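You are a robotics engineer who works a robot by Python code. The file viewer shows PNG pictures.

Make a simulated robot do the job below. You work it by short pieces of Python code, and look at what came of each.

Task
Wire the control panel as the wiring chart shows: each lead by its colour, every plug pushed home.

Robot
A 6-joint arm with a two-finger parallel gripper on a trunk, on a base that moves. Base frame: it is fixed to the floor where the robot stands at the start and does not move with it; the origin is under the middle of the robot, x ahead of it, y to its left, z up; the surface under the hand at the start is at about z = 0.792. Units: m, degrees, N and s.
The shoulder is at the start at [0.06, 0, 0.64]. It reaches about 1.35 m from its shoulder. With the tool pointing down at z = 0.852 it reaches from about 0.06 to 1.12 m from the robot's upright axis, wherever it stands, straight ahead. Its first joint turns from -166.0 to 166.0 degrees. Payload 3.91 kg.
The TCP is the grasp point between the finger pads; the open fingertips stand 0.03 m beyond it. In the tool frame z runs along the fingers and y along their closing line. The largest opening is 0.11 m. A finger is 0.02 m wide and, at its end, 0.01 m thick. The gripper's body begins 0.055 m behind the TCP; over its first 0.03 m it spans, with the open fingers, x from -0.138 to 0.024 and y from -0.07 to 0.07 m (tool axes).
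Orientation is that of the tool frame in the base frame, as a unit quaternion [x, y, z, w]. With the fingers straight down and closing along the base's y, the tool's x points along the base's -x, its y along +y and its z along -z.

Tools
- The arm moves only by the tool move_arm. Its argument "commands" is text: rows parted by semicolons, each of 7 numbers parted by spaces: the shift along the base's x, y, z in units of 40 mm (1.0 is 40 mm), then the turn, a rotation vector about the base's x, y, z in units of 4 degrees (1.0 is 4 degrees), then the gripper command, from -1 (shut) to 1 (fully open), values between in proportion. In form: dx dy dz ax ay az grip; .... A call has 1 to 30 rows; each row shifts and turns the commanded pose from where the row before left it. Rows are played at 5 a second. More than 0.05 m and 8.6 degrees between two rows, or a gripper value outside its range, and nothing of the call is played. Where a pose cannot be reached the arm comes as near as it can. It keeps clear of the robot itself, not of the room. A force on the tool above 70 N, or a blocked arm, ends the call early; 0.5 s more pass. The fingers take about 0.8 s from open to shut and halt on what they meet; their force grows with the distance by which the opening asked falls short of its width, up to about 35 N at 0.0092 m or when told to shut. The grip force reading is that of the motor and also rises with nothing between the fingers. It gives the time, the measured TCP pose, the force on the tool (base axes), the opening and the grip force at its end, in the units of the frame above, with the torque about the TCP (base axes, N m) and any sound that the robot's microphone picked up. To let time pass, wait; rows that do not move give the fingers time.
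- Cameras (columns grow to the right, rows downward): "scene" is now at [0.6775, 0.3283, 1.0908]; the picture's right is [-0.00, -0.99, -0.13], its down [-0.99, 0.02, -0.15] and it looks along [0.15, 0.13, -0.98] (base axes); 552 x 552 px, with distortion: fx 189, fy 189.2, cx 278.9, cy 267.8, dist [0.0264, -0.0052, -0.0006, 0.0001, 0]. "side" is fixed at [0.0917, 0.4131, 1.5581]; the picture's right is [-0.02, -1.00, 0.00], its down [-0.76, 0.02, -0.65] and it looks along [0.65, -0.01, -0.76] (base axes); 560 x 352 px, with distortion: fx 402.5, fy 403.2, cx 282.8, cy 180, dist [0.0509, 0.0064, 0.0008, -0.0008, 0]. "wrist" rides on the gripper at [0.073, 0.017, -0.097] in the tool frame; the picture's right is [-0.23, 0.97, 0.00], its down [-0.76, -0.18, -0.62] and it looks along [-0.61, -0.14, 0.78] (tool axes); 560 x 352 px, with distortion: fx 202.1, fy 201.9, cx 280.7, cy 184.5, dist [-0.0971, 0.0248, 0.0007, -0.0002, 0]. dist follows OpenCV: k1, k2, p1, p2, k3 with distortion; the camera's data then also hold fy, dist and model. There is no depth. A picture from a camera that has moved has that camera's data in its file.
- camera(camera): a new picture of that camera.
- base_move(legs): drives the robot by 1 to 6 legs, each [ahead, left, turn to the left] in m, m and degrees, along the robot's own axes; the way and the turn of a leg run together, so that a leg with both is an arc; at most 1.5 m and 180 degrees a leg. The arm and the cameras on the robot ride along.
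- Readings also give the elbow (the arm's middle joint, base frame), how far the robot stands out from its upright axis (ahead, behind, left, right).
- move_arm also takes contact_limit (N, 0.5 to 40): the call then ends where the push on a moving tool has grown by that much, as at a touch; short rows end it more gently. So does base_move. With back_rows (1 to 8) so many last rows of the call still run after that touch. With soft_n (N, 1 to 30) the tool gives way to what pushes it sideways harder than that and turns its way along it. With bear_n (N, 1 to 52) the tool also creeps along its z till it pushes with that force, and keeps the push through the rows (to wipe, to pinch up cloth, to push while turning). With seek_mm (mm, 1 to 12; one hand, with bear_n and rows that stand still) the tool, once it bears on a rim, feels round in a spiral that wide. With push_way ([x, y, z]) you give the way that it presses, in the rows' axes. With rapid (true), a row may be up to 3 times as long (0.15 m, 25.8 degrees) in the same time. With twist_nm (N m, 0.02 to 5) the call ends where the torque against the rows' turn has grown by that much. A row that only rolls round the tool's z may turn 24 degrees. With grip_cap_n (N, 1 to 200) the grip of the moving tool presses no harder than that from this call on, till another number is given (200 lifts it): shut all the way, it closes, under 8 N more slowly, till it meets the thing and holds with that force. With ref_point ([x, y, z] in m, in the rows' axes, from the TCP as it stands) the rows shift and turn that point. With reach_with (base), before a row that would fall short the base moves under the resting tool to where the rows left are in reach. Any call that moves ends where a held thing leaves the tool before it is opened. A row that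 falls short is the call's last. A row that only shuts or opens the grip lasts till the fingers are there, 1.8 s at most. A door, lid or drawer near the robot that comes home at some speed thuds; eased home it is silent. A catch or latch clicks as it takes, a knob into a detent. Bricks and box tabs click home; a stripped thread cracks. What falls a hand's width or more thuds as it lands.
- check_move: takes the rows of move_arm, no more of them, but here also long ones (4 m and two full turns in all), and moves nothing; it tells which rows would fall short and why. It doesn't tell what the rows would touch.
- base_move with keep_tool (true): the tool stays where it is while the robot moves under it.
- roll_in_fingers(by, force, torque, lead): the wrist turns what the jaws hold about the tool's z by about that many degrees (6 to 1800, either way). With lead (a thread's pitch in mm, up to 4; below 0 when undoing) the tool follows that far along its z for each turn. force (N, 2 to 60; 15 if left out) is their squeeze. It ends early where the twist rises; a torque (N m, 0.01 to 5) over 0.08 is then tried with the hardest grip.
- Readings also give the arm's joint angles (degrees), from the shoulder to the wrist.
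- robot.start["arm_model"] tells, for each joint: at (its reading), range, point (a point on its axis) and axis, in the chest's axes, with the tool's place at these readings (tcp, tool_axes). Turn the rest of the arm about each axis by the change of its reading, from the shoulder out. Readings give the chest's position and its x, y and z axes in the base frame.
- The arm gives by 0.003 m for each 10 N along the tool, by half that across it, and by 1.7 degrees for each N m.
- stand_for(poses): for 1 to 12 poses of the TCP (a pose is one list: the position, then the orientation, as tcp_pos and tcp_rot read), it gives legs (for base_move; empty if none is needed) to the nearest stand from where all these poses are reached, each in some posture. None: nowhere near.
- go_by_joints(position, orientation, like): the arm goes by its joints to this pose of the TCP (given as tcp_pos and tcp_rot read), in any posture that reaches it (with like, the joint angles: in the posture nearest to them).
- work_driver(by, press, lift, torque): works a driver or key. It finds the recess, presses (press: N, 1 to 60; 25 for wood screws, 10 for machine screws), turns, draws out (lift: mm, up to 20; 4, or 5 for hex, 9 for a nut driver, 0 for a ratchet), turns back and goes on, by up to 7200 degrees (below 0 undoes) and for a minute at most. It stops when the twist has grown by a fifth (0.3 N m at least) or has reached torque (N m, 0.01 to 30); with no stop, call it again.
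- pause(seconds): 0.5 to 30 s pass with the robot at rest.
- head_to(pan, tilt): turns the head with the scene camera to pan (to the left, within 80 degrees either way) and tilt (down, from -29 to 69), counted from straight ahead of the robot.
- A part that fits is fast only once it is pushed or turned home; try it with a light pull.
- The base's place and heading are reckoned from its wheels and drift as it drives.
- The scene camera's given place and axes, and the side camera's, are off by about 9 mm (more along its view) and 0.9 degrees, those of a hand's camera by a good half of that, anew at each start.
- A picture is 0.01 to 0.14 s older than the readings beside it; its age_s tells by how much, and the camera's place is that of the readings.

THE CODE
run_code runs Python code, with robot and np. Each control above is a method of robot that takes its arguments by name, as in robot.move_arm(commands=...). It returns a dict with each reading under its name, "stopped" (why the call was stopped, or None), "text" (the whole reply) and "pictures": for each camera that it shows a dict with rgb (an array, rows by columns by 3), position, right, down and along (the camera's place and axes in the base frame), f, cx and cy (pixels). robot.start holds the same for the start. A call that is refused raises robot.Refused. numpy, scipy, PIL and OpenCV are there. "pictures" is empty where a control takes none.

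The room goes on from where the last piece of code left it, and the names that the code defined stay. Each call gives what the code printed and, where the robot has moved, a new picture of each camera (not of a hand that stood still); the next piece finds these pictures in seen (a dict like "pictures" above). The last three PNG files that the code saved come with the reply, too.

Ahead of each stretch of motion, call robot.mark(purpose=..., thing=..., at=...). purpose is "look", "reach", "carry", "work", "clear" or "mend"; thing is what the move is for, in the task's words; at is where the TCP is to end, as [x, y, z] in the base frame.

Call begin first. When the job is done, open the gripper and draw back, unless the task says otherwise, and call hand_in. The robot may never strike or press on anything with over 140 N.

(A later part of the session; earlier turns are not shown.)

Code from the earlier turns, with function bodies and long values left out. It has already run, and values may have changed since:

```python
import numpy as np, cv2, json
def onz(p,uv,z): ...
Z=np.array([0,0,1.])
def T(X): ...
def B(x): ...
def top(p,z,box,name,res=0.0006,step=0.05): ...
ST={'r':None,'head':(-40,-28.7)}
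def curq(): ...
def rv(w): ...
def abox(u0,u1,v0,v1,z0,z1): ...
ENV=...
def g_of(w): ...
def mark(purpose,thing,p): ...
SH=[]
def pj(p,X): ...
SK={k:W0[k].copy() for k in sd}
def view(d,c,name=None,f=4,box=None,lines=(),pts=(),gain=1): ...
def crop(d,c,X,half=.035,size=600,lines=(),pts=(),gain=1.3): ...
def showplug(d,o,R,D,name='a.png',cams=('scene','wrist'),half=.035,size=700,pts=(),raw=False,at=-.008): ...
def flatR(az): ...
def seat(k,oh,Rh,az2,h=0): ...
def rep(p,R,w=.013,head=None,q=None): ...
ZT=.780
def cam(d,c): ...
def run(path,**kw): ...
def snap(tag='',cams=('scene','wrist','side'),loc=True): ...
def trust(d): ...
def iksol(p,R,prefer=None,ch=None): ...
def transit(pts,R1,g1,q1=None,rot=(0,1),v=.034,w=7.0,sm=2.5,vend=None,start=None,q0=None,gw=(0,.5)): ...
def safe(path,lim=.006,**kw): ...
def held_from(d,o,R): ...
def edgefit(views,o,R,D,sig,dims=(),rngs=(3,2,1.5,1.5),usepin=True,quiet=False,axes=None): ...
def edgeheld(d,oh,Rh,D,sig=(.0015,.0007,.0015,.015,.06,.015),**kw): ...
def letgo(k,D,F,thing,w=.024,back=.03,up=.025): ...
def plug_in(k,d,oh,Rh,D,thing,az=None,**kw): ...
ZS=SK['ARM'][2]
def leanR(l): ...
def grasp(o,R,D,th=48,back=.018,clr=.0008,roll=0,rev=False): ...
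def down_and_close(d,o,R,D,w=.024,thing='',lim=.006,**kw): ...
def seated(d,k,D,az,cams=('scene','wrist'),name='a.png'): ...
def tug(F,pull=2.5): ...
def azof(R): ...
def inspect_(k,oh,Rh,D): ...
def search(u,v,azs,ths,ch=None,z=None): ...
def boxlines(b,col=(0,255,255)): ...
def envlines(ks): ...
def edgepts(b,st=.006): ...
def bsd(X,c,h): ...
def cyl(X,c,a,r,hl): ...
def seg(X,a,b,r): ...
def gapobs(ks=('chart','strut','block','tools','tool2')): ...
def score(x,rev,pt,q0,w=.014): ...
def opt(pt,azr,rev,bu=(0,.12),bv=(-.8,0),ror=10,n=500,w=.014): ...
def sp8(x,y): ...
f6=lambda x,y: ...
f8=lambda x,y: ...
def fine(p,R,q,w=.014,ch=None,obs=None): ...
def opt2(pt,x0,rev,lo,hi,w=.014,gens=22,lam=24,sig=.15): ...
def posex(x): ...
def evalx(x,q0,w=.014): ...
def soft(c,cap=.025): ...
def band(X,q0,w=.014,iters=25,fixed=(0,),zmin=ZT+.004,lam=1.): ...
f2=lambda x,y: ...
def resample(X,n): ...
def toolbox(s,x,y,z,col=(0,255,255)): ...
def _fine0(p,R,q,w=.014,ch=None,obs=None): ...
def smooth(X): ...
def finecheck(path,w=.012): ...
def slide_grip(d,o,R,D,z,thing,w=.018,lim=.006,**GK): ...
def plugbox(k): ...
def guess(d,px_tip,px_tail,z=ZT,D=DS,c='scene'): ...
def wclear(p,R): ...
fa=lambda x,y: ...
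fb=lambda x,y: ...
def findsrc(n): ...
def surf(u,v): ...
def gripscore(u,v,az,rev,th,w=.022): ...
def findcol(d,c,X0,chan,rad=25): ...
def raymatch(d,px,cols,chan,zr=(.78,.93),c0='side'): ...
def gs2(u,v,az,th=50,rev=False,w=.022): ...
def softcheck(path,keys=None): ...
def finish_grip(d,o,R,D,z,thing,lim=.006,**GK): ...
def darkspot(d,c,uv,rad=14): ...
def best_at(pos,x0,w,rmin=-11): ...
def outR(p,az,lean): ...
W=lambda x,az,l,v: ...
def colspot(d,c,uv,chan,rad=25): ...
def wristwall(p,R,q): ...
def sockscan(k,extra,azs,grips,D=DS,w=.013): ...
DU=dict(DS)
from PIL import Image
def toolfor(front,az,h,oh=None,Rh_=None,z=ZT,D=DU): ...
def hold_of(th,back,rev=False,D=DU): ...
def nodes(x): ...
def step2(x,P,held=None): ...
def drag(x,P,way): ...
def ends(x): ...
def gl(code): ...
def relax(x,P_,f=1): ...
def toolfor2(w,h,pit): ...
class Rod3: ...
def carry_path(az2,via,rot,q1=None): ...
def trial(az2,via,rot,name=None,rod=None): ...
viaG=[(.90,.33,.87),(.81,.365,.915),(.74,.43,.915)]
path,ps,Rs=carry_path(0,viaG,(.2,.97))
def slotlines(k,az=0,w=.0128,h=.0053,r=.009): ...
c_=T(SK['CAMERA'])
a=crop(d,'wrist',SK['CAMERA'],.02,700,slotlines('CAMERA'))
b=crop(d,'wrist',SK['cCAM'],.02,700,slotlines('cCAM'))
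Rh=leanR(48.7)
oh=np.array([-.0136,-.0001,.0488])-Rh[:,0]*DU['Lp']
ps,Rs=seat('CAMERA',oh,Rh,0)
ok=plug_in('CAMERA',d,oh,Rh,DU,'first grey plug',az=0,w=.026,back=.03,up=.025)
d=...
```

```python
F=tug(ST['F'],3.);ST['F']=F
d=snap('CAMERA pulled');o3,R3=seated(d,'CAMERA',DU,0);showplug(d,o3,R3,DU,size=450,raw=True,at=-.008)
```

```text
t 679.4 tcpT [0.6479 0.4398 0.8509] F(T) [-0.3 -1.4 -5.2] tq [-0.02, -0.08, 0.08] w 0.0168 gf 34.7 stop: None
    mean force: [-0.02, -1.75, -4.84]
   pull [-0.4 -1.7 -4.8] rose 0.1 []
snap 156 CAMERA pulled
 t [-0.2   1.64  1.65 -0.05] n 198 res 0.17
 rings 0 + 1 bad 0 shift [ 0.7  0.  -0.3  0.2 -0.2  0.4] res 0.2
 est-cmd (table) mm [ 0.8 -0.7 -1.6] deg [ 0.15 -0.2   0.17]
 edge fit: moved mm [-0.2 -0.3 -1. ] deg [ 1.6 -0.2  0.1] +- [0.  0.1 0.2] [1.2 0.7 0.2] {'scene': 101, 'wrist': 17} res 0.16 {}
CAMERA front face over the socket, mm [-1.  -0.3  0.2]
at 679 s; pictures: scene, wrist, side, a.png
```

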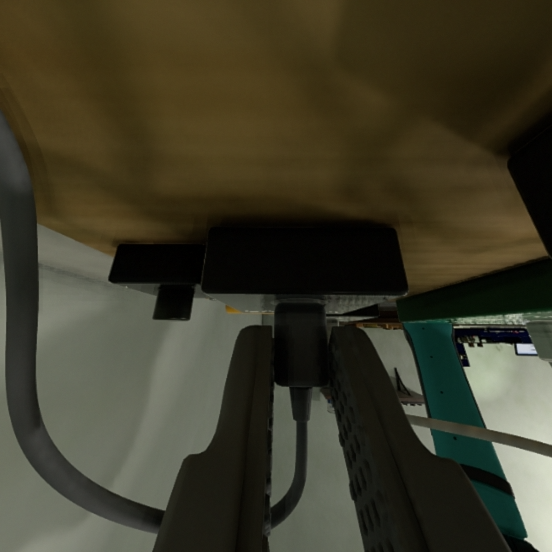

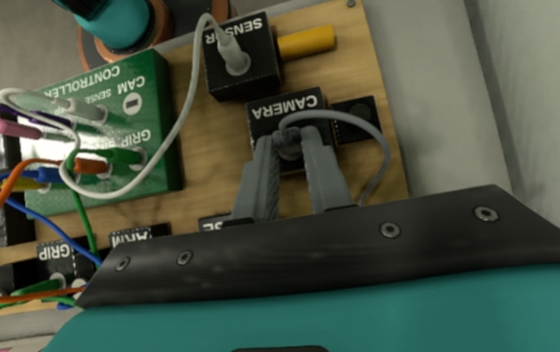

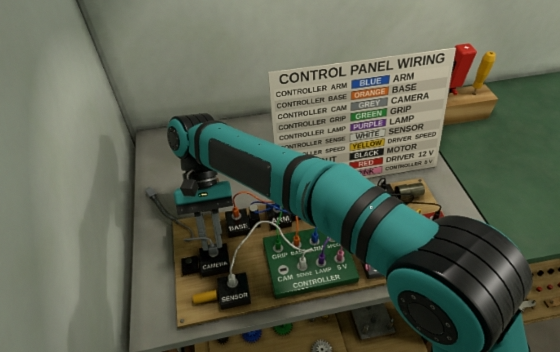

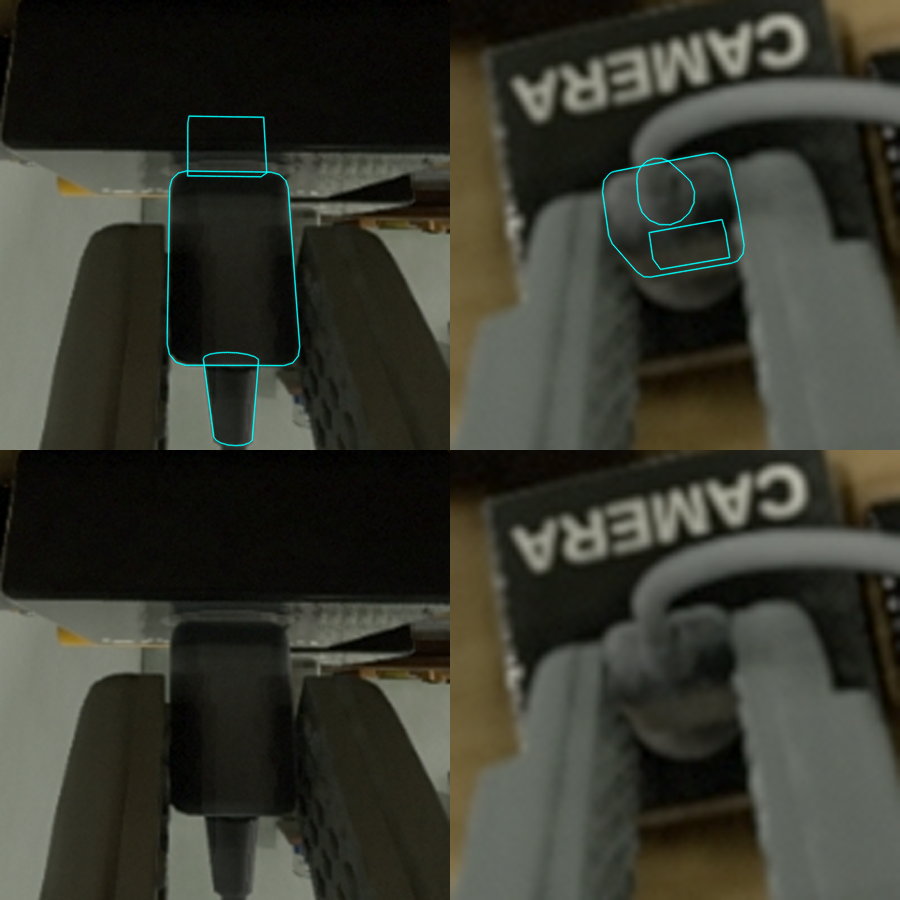

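```python
d=letgo('CAMERA',DU,ST['F'],'first grey plug',w=.026,back=.025,up=.03)
view(d,'side','t1.png',9,(130,170,230,270),gain=1.3)
top(cam(d,'side'),ZT+.006,(.76,.92,.48,.63),'t2.png',res=.0002,step=.02);
```

```text
t 680.1 tcpT [0.6478 0.4395 0.8505] F(T) [ 0.9  0.2 -0.3] tq [0.01, 0.02, 0.0] w 0.0255 gf 0.0 stop: None
t 681.6 tcpT [0.6645 0.4403 0.8985] F(T) [-0.3  0.2 -0.4] tq [-0.02, 0.0, -0.01] w 0.0255 gf 0.0 stop: None
snap 157 left CAMERA
 t [-0.21  1.57  1.61 -0.15] n 198 res 0.43
 rings 1 + 1 bad 0 shift [ 0.5 -0.3 -0.2  0.  -0.2  0.4] res 0.2
 est-cmd (table) mm [ 0.4 -0.2 -0.7] deg [ 0.11 -0.25 -0.28]
at 682 s; pictures: scene, wrist, side, a.png, t1.png, t2.png
```

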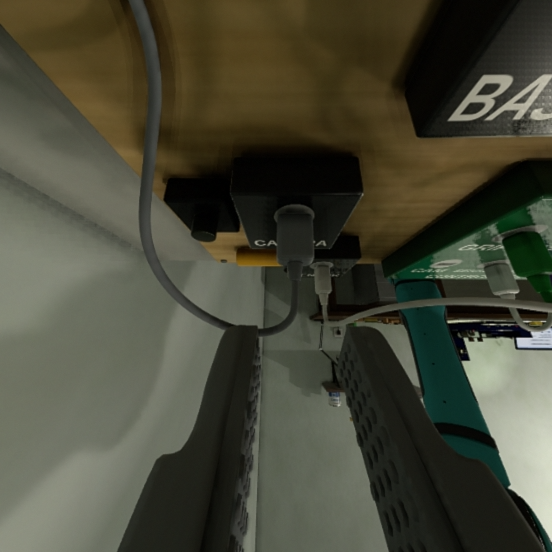

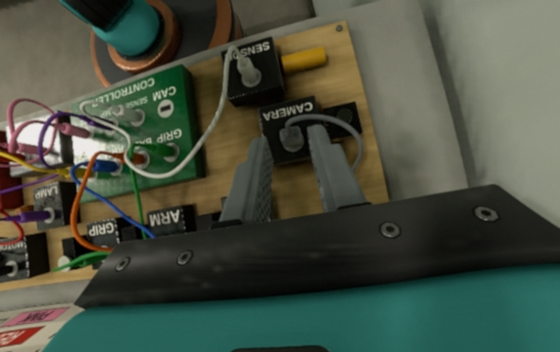

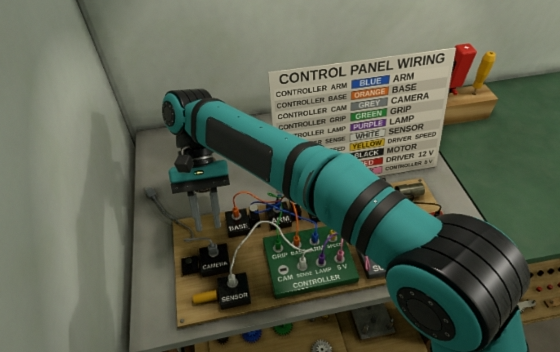

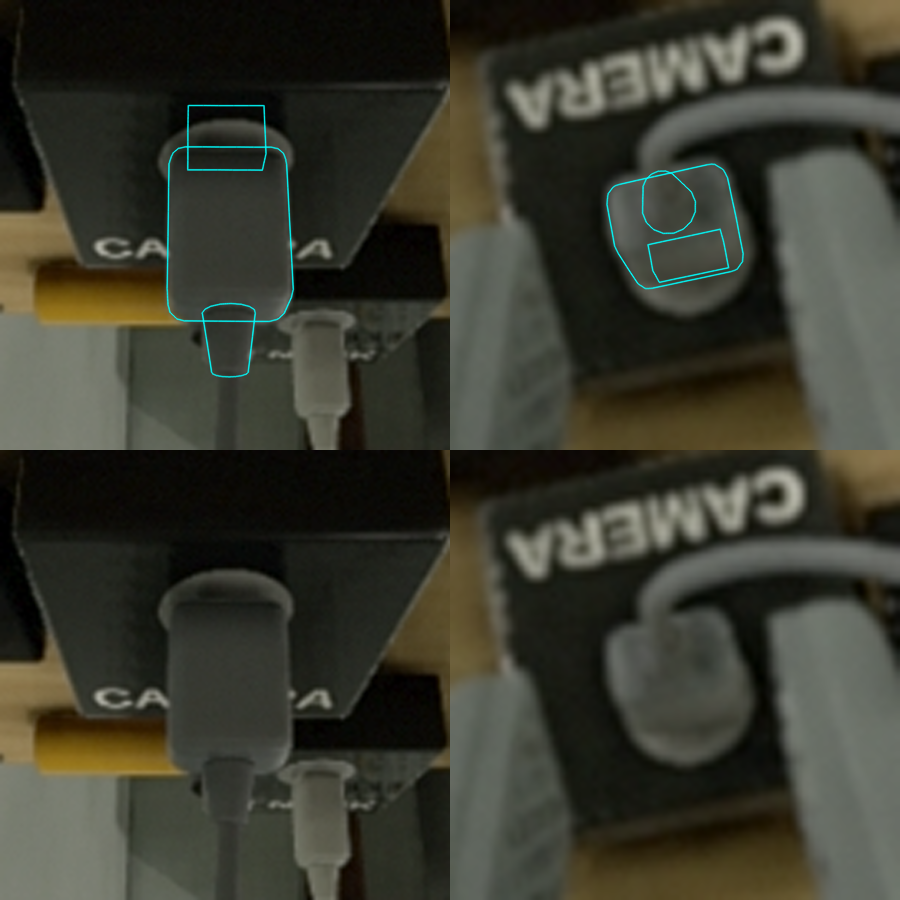

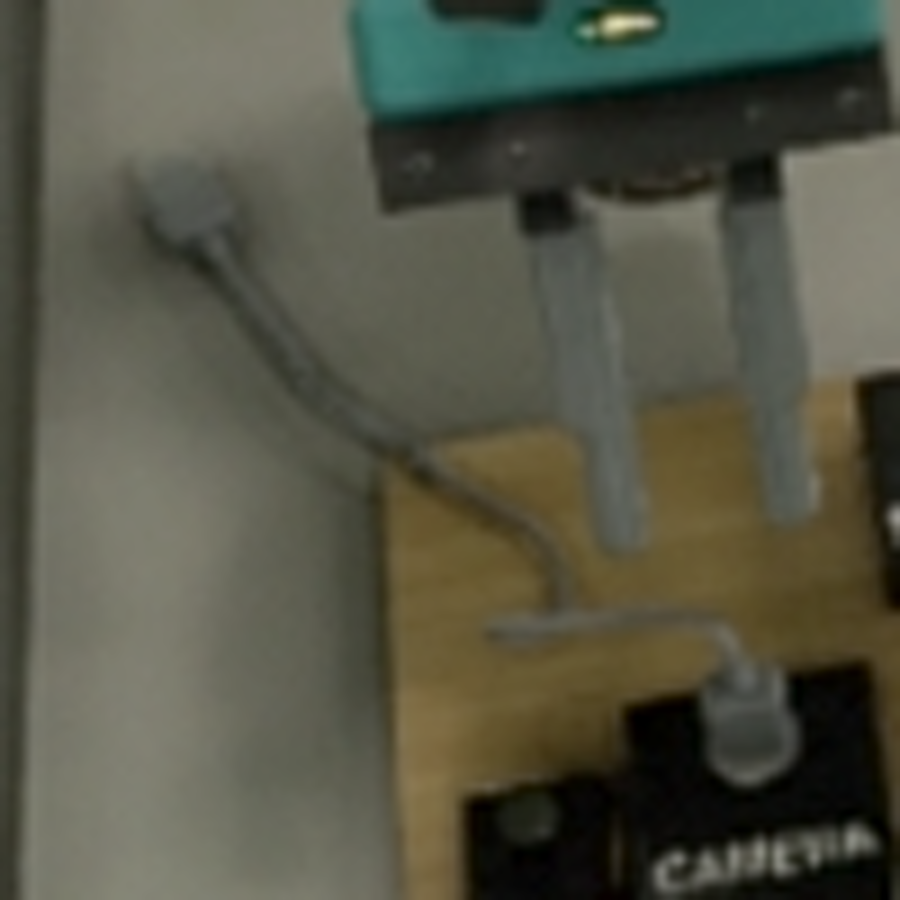

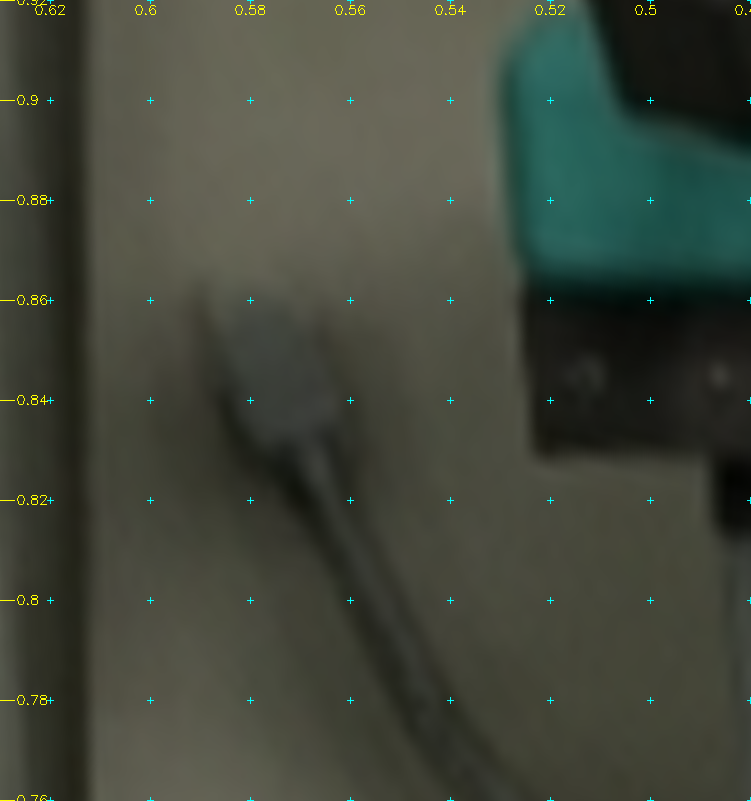

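```python
o2,R2=guess(d,(146,186.5),(153,196.5),D=DU,c='side');print(T(o2),azof(R2))
o2,R2,_=edgefit([(d,'side')],B([.853,.579,ZT+.0057]),flatR(24),DU,[.003,.003,.0002,.01,.01,.1],rngs=(1.5,1.5));print(T(o2),azof(R2))
showplug(d,o2,R2,DU,name='b.png',cams=('side',),size=450,raw=True,half=.05)
for px in [(135,0),(150,50),(155,100),(150,150),(144,205)]:
    print(px,[np.round(T(np.ravel(onz(cam(d,'scene'),px,z_)))[:2],3) for z_ in (.795,.805,.815,.83)])
for px in [(177,222),(185,226),(191,231),(193,236),(186,240)]:
    print(px,[np.round(T(np.ravel(onz(cam(d,'side'),px,z_)))[:2],3) for z_ in (.795,.805,.815,.83)])
ENV['PCAMERA']=abox(.621,.634,.43,.449,ZS,ZS+.055)
for th in (36,40,44):
  for roll in (0,8,-8):
    for dy in (0,5):
        pg,Rg=grasp(o2,flatR(azof(R2)+dy),DU,th=th,back=.02,roll=roll);so=iksol(pg,Rg,curq());print(th,roll,dy,end='');rep(pg,Rg,.028,q=so[0])
for th in (36,40,44,48):
    oh_,Rh_=hold_of(th,.02);ps,Rs=seat('cCAM',oh_,Rh_,180);so=iksol(ps,Rs,curq());print('cCAM',th,len(so),end='');rep(ps,Rs,.018,q=so[0])
```

```text
[0.8563 0.581  0.7857] 24.874319829495875
 edge fit: moved mm [-3. -1. -0.] deg [ 0.   0.  -3.1] +- [1.3 1.3 0.2] [0.6 0.6 5.1] {'side': 18} res 0.40 {}
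[0.8506 0.5769 0.7857] 20.852380473650978
(135, 0) [array([0.69 , 0.483]), array([0.693, 0.478]), array([0.696, 0.473]), array([0.701, 0.466])]
(150, 50) [array([0.681, 0.485]), array([0.685, 0.48 ]), array([0.69 , 0.475]), array([0.696, 0.467])]
(155, 100) [array([0.669, 0.491]), array([0.675, 0.485]), array([0.68 , 0.479]), array([0.689, 0.471])]
(150, 150) [array([0.65 , 0.505]), array([0.658, 0.498]), array([0.666, 0.49 ]), array([0.679, 0.479])]
(144, 205) [array([0.611, 0.534]), array([0.624, 0.523]), array([0.638, 0.512]), array([0.658, 0.494])]
(177, 222) [array([0.734, 0.514]), array([0.727, 0.512]), array([0.719, 0.51 ]), array([0.708, 0.508])]
(185, 226) [array([0.719, 0.496]), array([0.712, 0.495]), array([0.705, 0.494]), array([0.694, 0.492])]
(191, 231) [array([0.703, 0.484]), array([0.696, 0.483]), array([0.689, 0.482]), array([0.678, 0.48 ])]
(193, 236) [array([0.688, 0.481]), array([0.682, 0.479]), array([0.675, 0.478]), array([0.665, 0.476])]
(186, 240) [array([0.681, 0.496]), array([0.675, 0.495]), array([0.668, 0.493]), array([0.658, 0.491])]
36 0 0 q [-51.  28.  84. -19.  35.  31.] err 0.0000 {'fing': '1 table', 'body': '5 wallL', 'flange': '42 wallL', 'wrist': '41 wallL', 'wcam': '42 board', 'head': '6 wallL', 'neck': '43 wallL', 'fore': '55 wallL'}
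36 0 5 q [-50.  28.  85. -14.  33.  22.] err 0.0000 {'fing': '1 table', 'body': '11 wallL', 'flange': '50 wallL', 'wrist': '53 wallL', 'wcam': '41 board', 'head': '6 wallL', 'neck': '46 wallL'}
36 8 0 q [-49.  27.  86.  -7.  31.  24.] err 0.0000 {'fing': '-3 table', 'body': '17 wallL', 'flange': '59 wallL', 'wcam': '43 board', 'head': '20 wallL'}
36 8 5 q [-48.  27.  86.  -0.  30.  14.] err 0.0000 {'fing': '-3 table', 'body': '22 wallL', 'wcam': '43 board', 'head': '20 wallL'}
36 -8 0 q [-52.  29.  83. -29.  39.  36.] err 0.0000 {'fing': '-3 table', 'body': '-5 wallL', 'flange': '25 wallL', 'wrist': '16 wallL', 'wcam': '41 board', 'head': '-12 wallL', 'neck': '20 wallL', 'fore': '30 wallL'}
36 -8 5 q [-52.  28.  84. -26.  36.  28.] err 0.0000 {'fing': '-3 table', 'body': '1 wallL', 'flange': '34 wallL', 'wrist': '29 wallL', 'wcam': '38 board', 'head': '-11 wallL', 'neck': '24 wallL', 'fore': '43 wallL'}
40 0 0 q [-51.  27.  87. -25.  30.  36.] err 0.0000 {'fing': '1 table', 'body': '7 wallL', 'flange': '45 wallL', 'wrist': '45 wallL', 'wcam': '32 board', 'head': '9 wallL', 'neck': '48 wallL', 'fore': '59 wallL'}
40 0 5 q [-50.  27.  87. -18.  28.  26.] err 0.0000 {'fing': '1 table', 'body': '13 wallL', 'flange': '54 wallL', 'wrist': '58 wallL', 'wcam': '31 board', 'head': '10 wallL', 'neck': '52 wallL'}
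40 8 0 q [-49.  26.  88. -12.  26.  29.] err 0.0000 {'fing': '-3 table', 'body': '19 wallL', 'wcam': '33 board', 'head': '23 wallL'}
40 8 5 q [-48.  26.  88.  -3.  25.  16.] err 0.0000 {'fing': '-3 table', 'body': '24 wallL', 'wcam': '33 board', 'head': '23 wallL'}
40 -8 0 q [-53.  28.  86. -35.  35.  41.] err 0.0000 {'fing': '-3 table', 'body': '-3 wallL', 'flange': '29 wallL', 'wrist': '22 wallL', 'wcam': '30 board', 'head': '-8 wallL', 'neck': '25 wallL', 'fore': '36 wallL'}
40 -8 5 q [-52.  27.  87. -30.  32.  33.] err 0.0000 {'fing': '-3 table', 'body': '4 wallL', 'flange': '39 wallL', 'wrist': '36 wallL', 'wcam': '28 board', 'head': '-6 wallL', 'neck': '29 wallL', 'fore': '50 wallL'}
44 0 0 q [-51.  26.  89. -32.  26.  43.] err 0.0000 {'fing': '1 table', 'body': '10 wallL', 'flange': '48 wallL', 'wrist': '50 wallL', 'wcam': '21 board', 'head': '11 wallL', 'neck': '52 wallL'}
44 0 5 q [-50.  26.  90. -24.  23.  32.] err 0.0000 {'fing': '1 table', 'body': '16 wallL', 'flange': '58 wallL', 'wrist': '57 PCAMERA', 'wcam': '21 board', 'head': '13 wallL', 'neck': '58 wallL'}
44 8 0 q [-50.  26.  90. -19.  21.  36.] err 0.0000 {'fing': '-3 table', 'body': '21 wallL', 'wrist': '54 PCAMERA', 'wcam': '23 board', 'head': '26 wallL'}
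44 8 5 q [-49.  25.  91.  -7.  19.  20.] err 0.0000 {'fing': '-3 table', 'body': '27 wallL', 'wrist': '54 PCAMERA', 'wcam': '23 board', 'head': '27 wallL'}
44 -8 0 q [-53.  27.  88. -42.  31.  47.] err 0.0000 {'fing': '-3 table', 'body': '-0 wallL', 'flange': '33 wallL', 'wrist': '28 wallL', 'wcam': '20 board', 'head': '-4 wallL', 'neck': '29 wallL', 'fore': '42 wallL'}
44 -8 5 q [-52.  26.  89. -37.  27.  39.] err 0.0000 {'fing': '-3 table', 'body': '7 wallL', 'flange': '44 wallL', 'wrist': '42 wallL', 'wcam': '18 board', 'head': '-1 wallL', 'neck': '35 wallL', 'fore': '56 wallL'}
cCAM 36 2 q [-57.  -8. 132. -74.  37. -79.] err 0.0000 {'fing': '4 ctrl', 'body': '56 ctrl', 'head': '26 table'}
cCAM 40 2 q [-56.  -8. 131. -65.  37. -87.] err 0.0000 {'fing': '5 ctrl', 'body': '59 ctrl', 'head': '34 table'}
cCAM 44 2 q [-55.  -8. 129. -57.  37. -95.] err 0.0000 {'fing': '5 ctrl', 'head': '41 table'}
cCAM 48 2 q [ -54.   -8.  128.  -49.   38. -103.] err 0.0000 {'fing': '6 ctrl', 'head': '48 table'}
at 682 s; pictures: b.png
```

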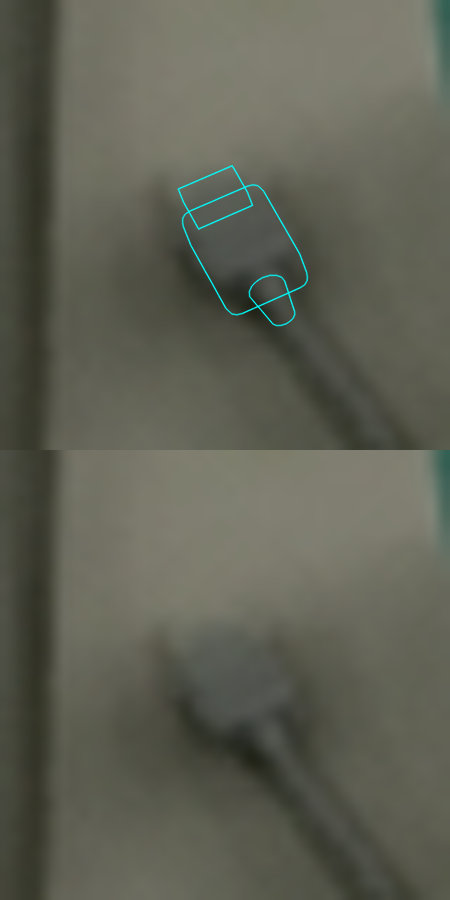

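```python
trust(d);o2=B([.851,.575,ZT+.0057]);R2=flatR(25)
pg,Rg=grasp(o2,R2,DU,th=42,back=.02,roll=4);ph=pg+.03*Z
path=transit([B([.70,.455,.905]),B([.78,.53,.875]),ph],Rg,g_of(.028),rot=(.05,.9),v=[.02,.022,.014],w=7.5)
if safe(path,.012):
    mark('reach','second grey plug',ph);r=run(path+[path[-1]]);d=snap('above grey 2');print(d['t'])
    top(cam(d,'scene'),ZT+.006,(.78,.90,.51,.63),'t1.png',res=.00016,step=.02)
```

```text
17 rows; ikerr 0.0000 q end [-49.  25.  87. -13.  26.  24.] max dq [1. 1. 3. 3. 8. 1.] | J5 [ 26. 111.]
  clear: {'fing': '16 PCAMERA@0', 'body': '21 wallL@16', 'head': '20 wallL@16'}
t 685.4 tcpT [0.8221 0.5613 0.8395] F(T) [-0.4 -0.3  0. ] tq [0.01, -0.02, 0.0] w 0.0268 gf 0.0 stop: None
snap 158 above grey 2
 t [-0.54  1.57  1.63 -0.29] n 178 res 0.29
 no rings
 est-cmd (table) mm [-0.4  1.4 -0.5] deg [-0.1  -0.04 -0.06]
[-0.0013  0.0019  0.0014]
at 685 s; pictures: scene, wrist, side, t1.png
```

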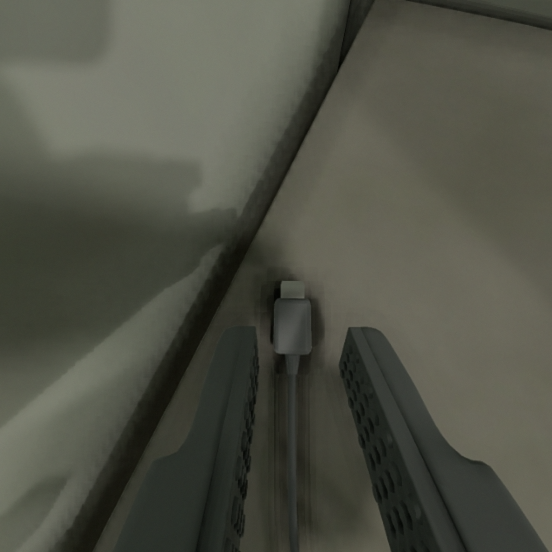

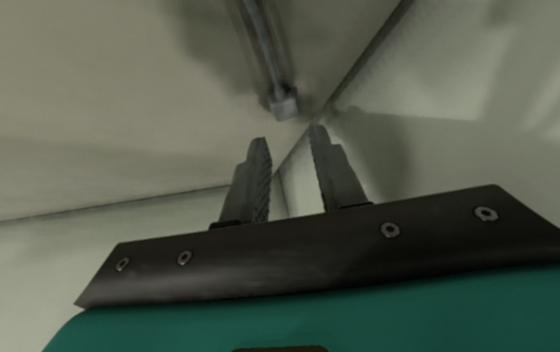

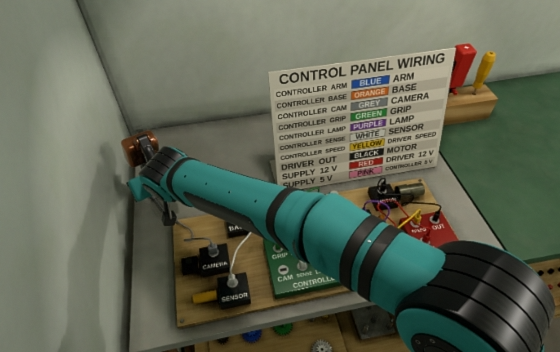

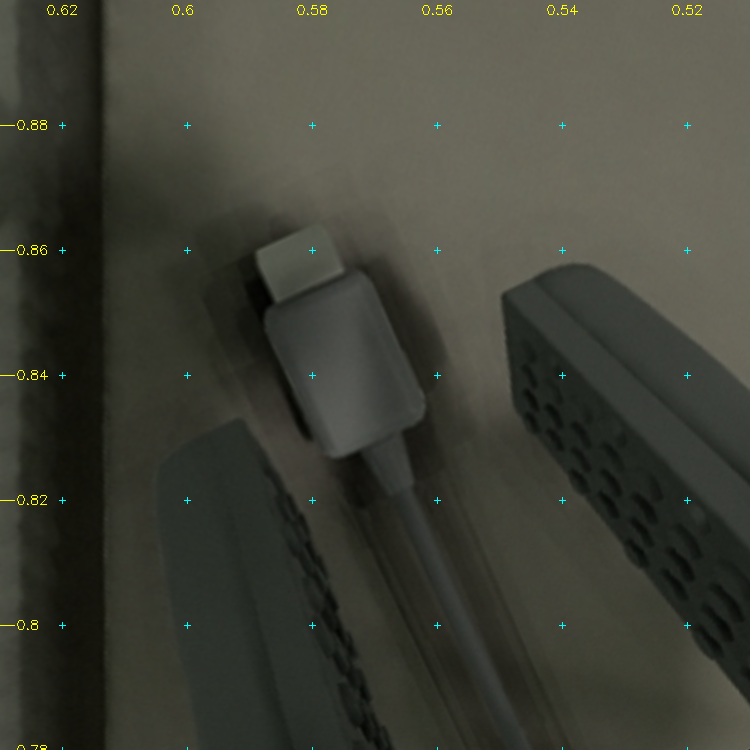

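```python
for pit in (0,10,18):
    R_=flatR(25);R_=rv(R_[:,1]*np.radians(pit))@R_
    o,R,_=edgefit([(d,'wrist'),(d,'scene')],B([.8535,.5795,ZT+.0058]),R_,DU,[.002,.002,.001,.1,.2,.1],rngs=(3,2,1.5,1.5))
    print(np.round(T(o),4),'az %.1f pitch %.1f roll %.1f'%(azof(R),np.degrees(np.arcsin(-R[2,0])),np.degrees(np.arcsin(R[2,1]))))
    showplug(d,o,R,DU,name='p%d.png'%pit,size=450,raw=True,half=.028)
```

```text
edge fit: moved mm [ 0.5  0.8 -0.8] deg [ 6.6  6.4 -0.8] +- [0.1 0.1 0.3] [1.2 1.  0.3] {'wrist': 45, 'scene': 147} res 0.11 {}
[0.8536 0.5805 0.785 ] az 24.6 pitch 6.4 roll 6.5
 edge fit: moved mm [ 0.7  0.9 -0.7] deg [ 6.7 -3.4 -0.2] +- [0.1 0.1 0.2] [1.2 1.  0.3] {'wrist': 45, 'scene': 146} res 0.12 {}
[0.8536 0.5805 0.785 ] az 24.6 pitch 6.6 roll 6.6
 edge fit: moved mm [ 1.3  0.7 -1.9] deg [ 0.2  4.9 -0.4] +- [0.1 0.1 0.1] [1.  0.5 0.4] {'wrist': 49, 'scene': 145} res 0.30 {}
[0.8538 0.5804 0.7836] az 24.6 pitch 22.9 roll 0.0
at 685 s; pictures: p0.png, p10.png, p18.png
```

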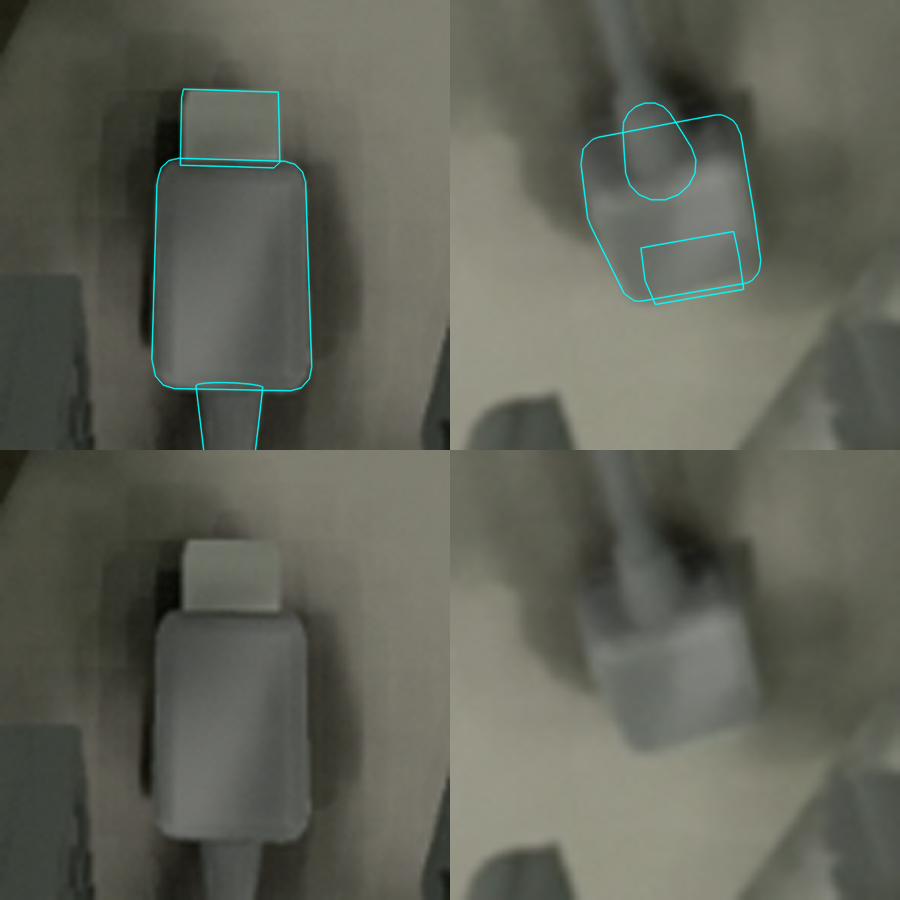

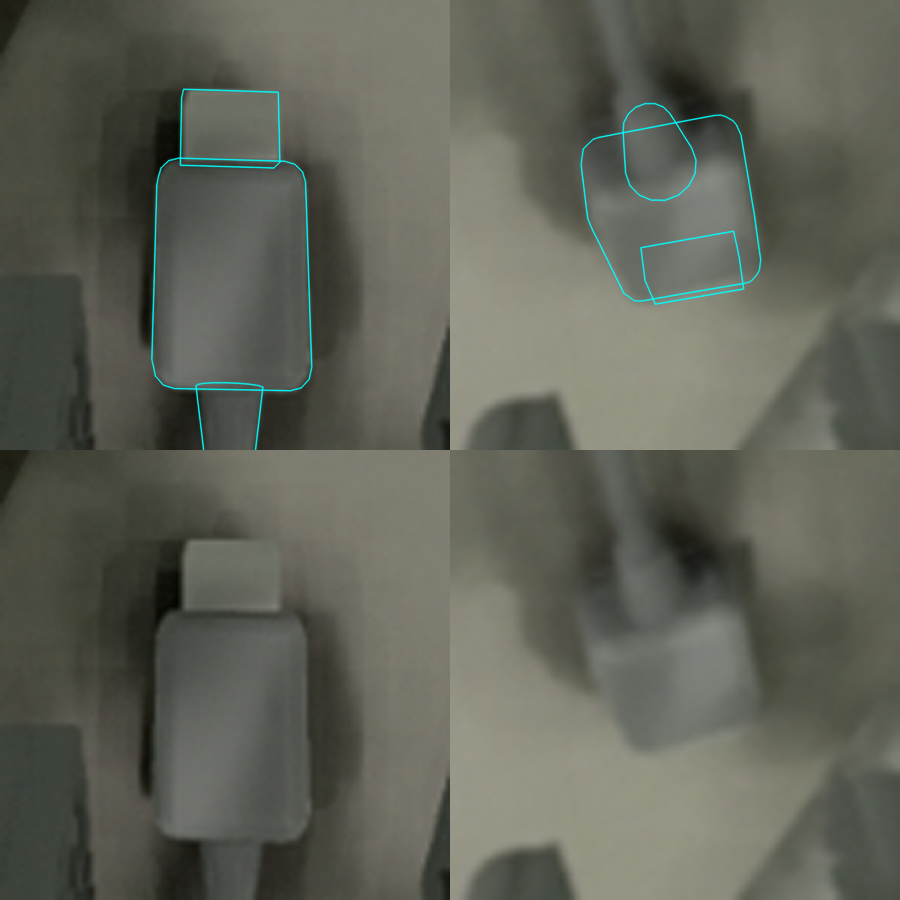

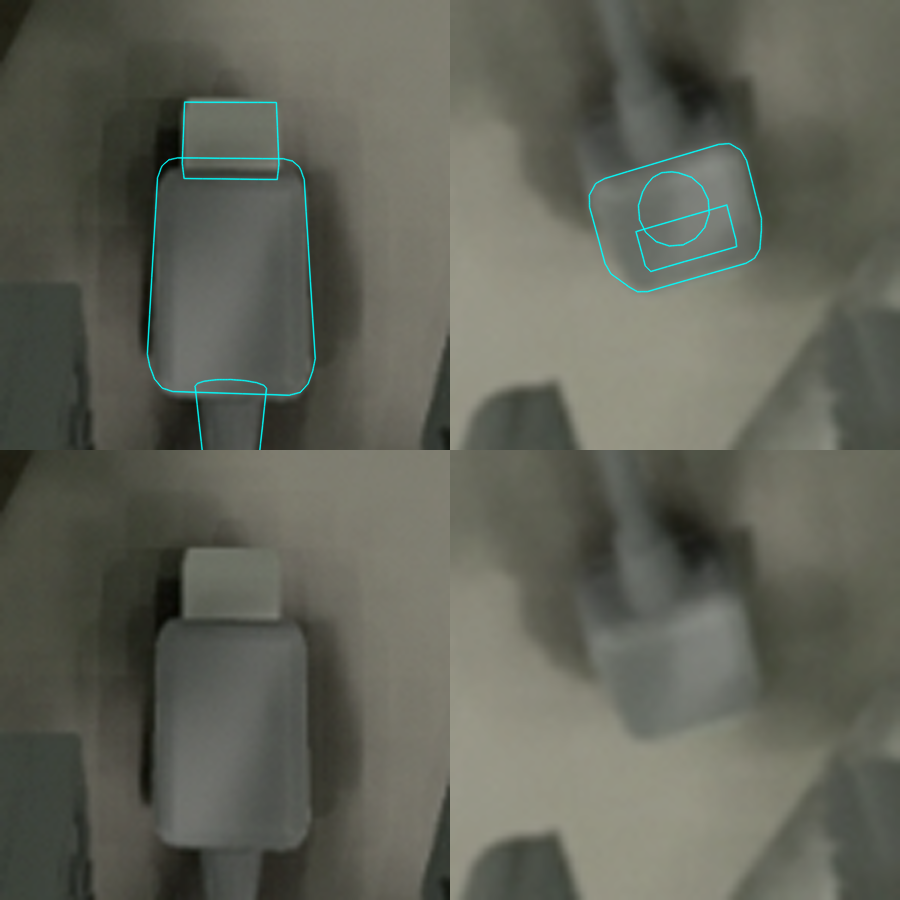

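```python
R=flatR(24.8);R=rv(R[:,1]*np.radians(6))@R;o=B([.8536,.5803,ZT+.0057]);R=rv(R[:,0]*np.radians(4.5))@R
x=down_and_close(d,o,R,DU,w=.026,thing='second grey plug',lim=.009,th=47,back=.0205,clr=.0008)
if x is not None:
    d=snap('second grey closed');print(d['t']);oh,Rh=held_from(d,o,R);o2,R2=edgeheld(d,oh,Rh,DU,sig=(.002,.0005,.001,.01,.05,.01));showplug(d,d['p']+d['R']@o2,d['R']@R2,DU,size=450,raw=True)
```

```text
4 rows; ikerr 0.0000 q end [-50.  26.  88. -13.  25.  26.] max dq [0. 1. 0. 0. 1. 0.] | J5 [25. 26.]
  clear: {'fing': '1 table@3', 'body': '15 wallL@3', 'wcam': '32 board@3', 'head': '15 wallL@3'}
t 687.1 tcpT [0.8248 0.5637 0.8128] F(T) [-0.1 -0.3 -0.4] tq [0.03, 0.03, -0.02] w 0.0171 gf 35.4 stop: None
    mean force: [0.13, -0.03, 0.13]
snap 159 second grey closed
 t [-0.09  1.43  1.92 -0.3 ] n 196 res 0.28
 no rings
 est-cmd (table) mm [-0.1 -1.1  0.5] deg [-0.19  0.04  0.02]
[-0.0008  0.0017  0.0017]
 held [-7.7  0.  42.4] lean 46.9
 edge fit: moved mm [ 0.2 -0.7  0.4] deg [-0.3 -4.7 -1. ] +- [0.  0.1 0.2] [0.5 0.8 0.2] {'scene': 183, 'wrist': 20} res 0.15 {}
 in hand [-8.  -0.7 42.3] lean 42.2 side -1.0 roll 0.3 tip [-14.7  -0.9  48.4]
at 687 s; pictures: scene, wrist, side, a.png
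```

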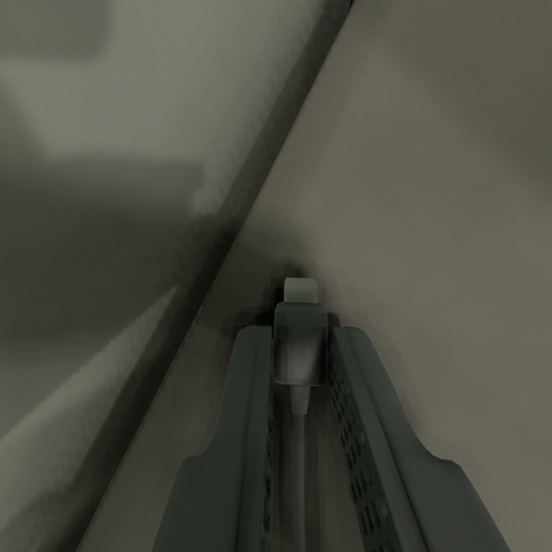

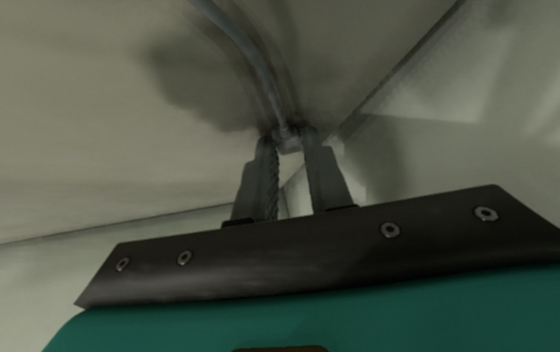

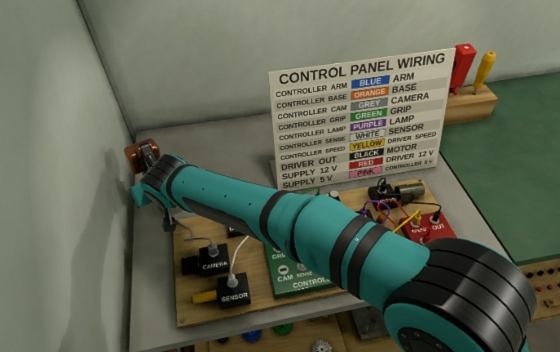

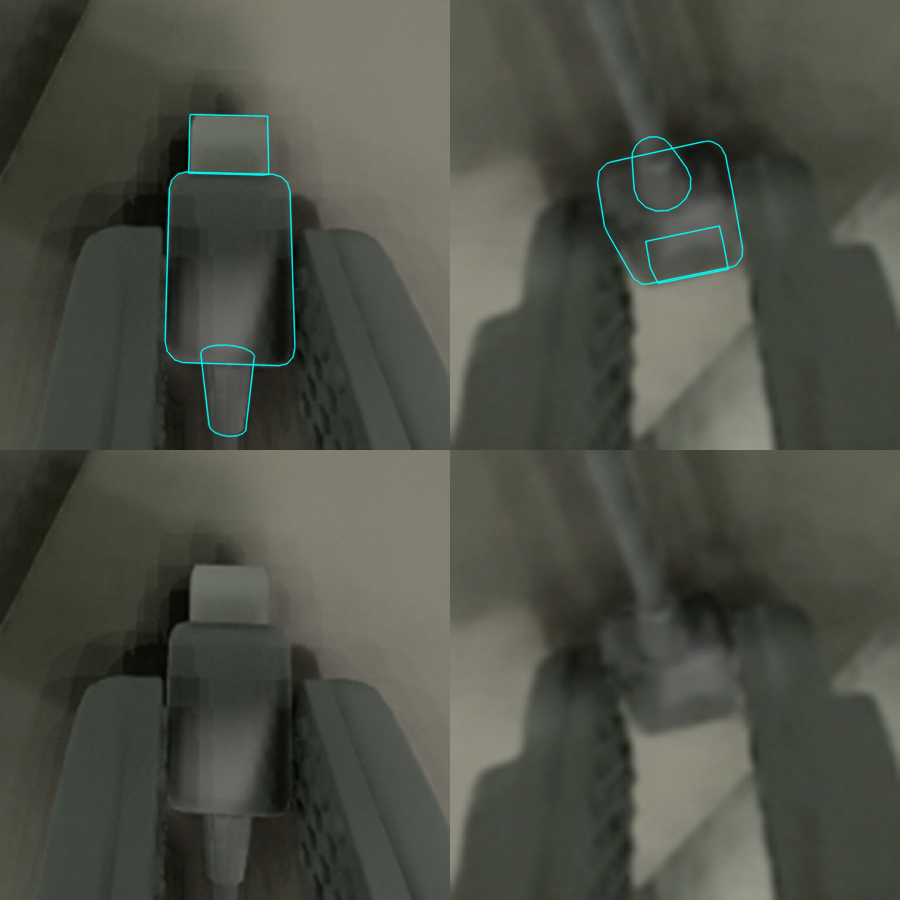

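```python
view(SH[155],'wrist','t1.png',5,(30,20,270,220),gain=1.2)
view(SH[151],'side','t2.png',9,(215,205,330,295),gain=1.2);
```

```text
at 687 s; pictures: t1.png, t2.png
```

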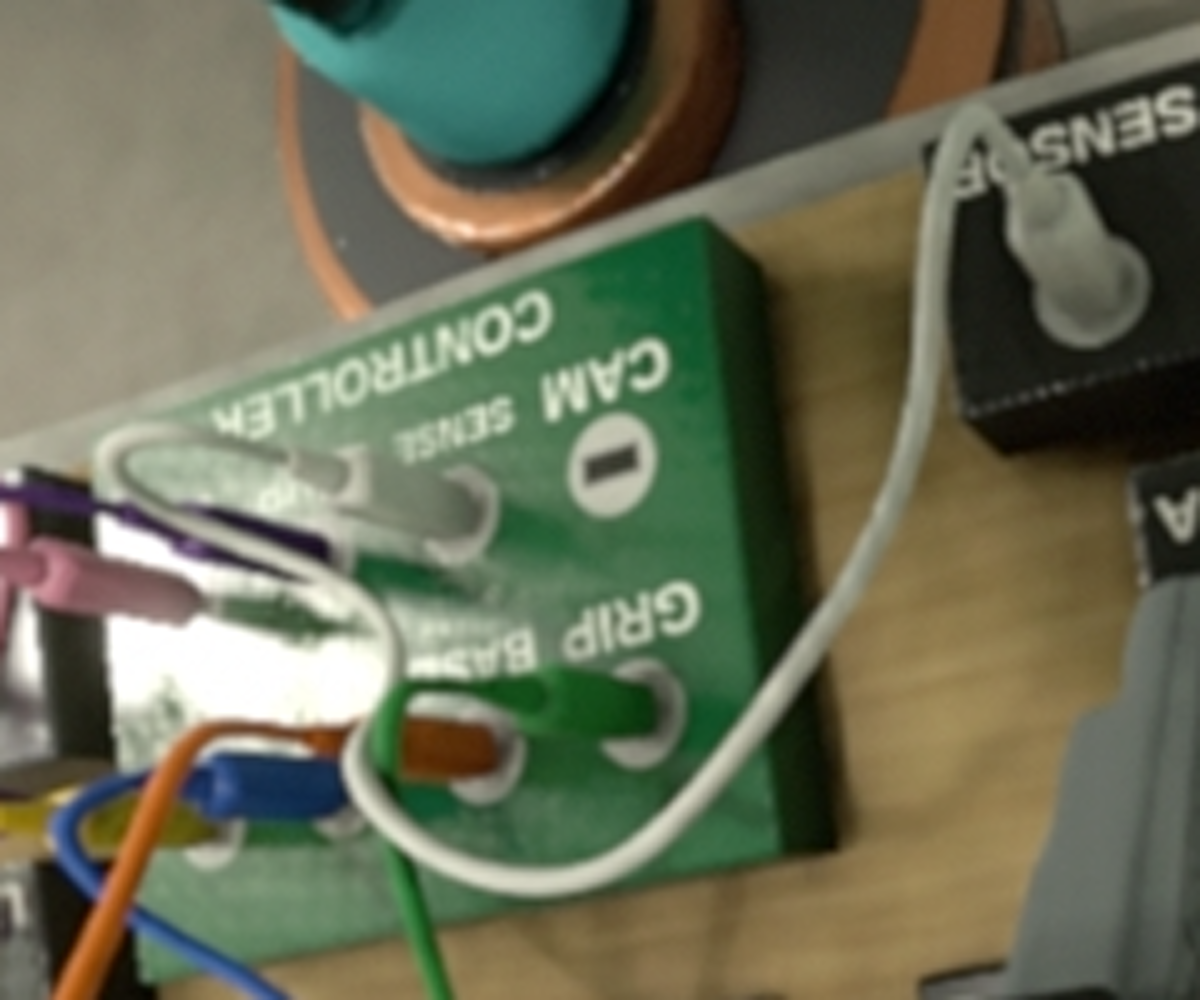

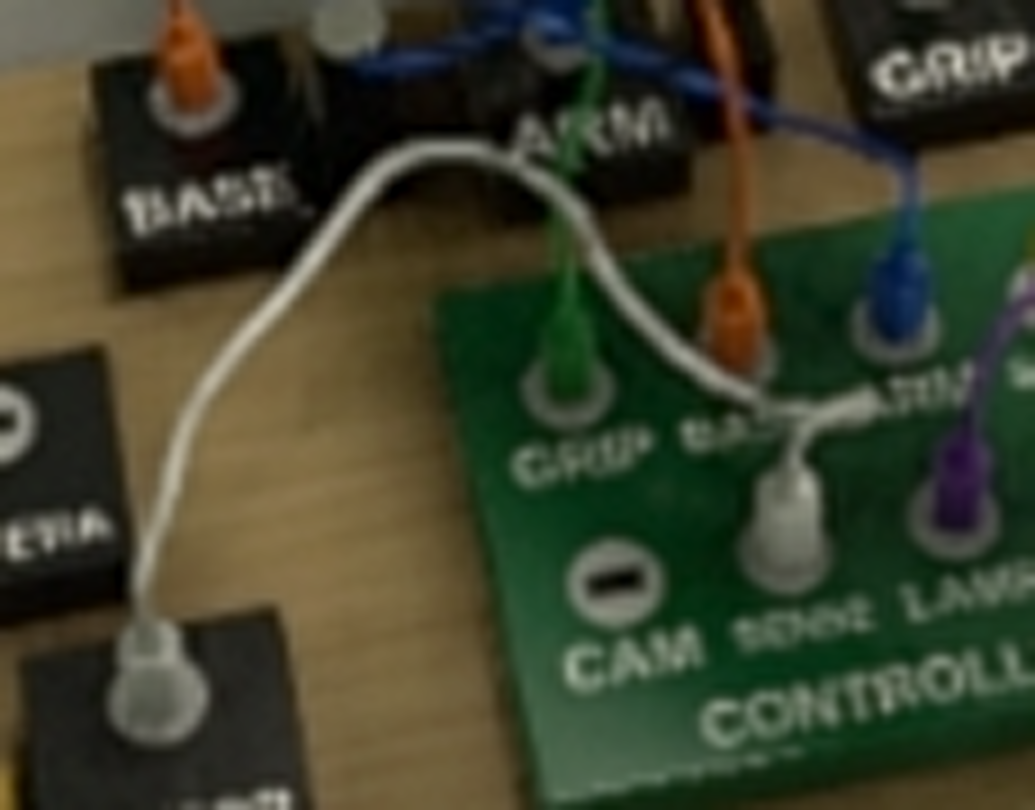

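```python
wp=np.array([(975,115),(940,180),(925,320),(895,490),(830,615),(730,760),(640,850),(550,882),(450,865),(375,810),(355,750),(392,670),(365,600),(270,555),(160,500),(108,460),(140,432),(290,465)])/5+[30,20]-.4
sp=np.array([(145,610),(150,550),(185,430),(240,340),(310,255),(370,180),(440,150),(510,162),(570,205),(620,285),(690,365),(770,405),(830,410),(865,402),(830,408),(800,430),(795,470)])/9+[215,205]-.45
spd=np.concatenate([np.linspace(a_,b_,20) for a_,b_ in zip(sp[:-1],sp[1:])]);WH=[]
for px in wp:
    zs=np.arange(.835,.92,.001);Xs=np.array([np.ravel(onz(cam(SH[155],'wrist'),px,z_)) for z_ in zs]);uv=pj(cam(SH[151],'side'),Xs);dd=np.linalg.norm(uv[:,None]-spd,axis=2).min(1);i=dd.argmin();WH.append(T(Xs[i]));print(np.round(WH[-1],3),round(dd[i],1))
print({k_:np.round(T(SK[k_]),4) for k_ in ('cCAM','cSENSE','cGRIP','cBASE','SENSOR')})
```

```text
[0.549 0.408 0.86 ] 0.2
[0.563 0.404 0.866] 0.3
[0.58  0.398 0.863] 0.2
[0.599 0.387 0.857] 0.2
[0.615 0.375 0.857] 0.3
[0.632 0.357 0.859] 0.2
[0.643 0.344 0.863] 0.1
[0.645 0.331 0.866] 0.2
[0.64  0.311 0.864] 0.1
[0.632 0.312 0.875] 0.1
[0.628 0.33  0.891] 0.1
[0.603 0.289 0.852] 0.2
[0.588 0.28  0.848] 0.1
[0.573 0.256 0.846] 0.1
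[0.609 0.341 0.916] 0.1
[0.585 0.298 0.894] 0.1
[0.561 0.263 0.869] 0.1
[0.558 0.264 0.847] 0.1
{'cCAM': array([0.5568, 0.3046, 0.8137]), 'cSENSE': array([0.5569, 0.2646, 0.8137]), 'cGRIP': array([0.6089, 0.3047, 0.8137]), 'cBASE': array([0.609 , 0.2648, 0.8137]), 'SENSOR': array([0.5504, 0.4095, 0.8137])}
at 687 s; pictures: none, as the robot has not moved
```

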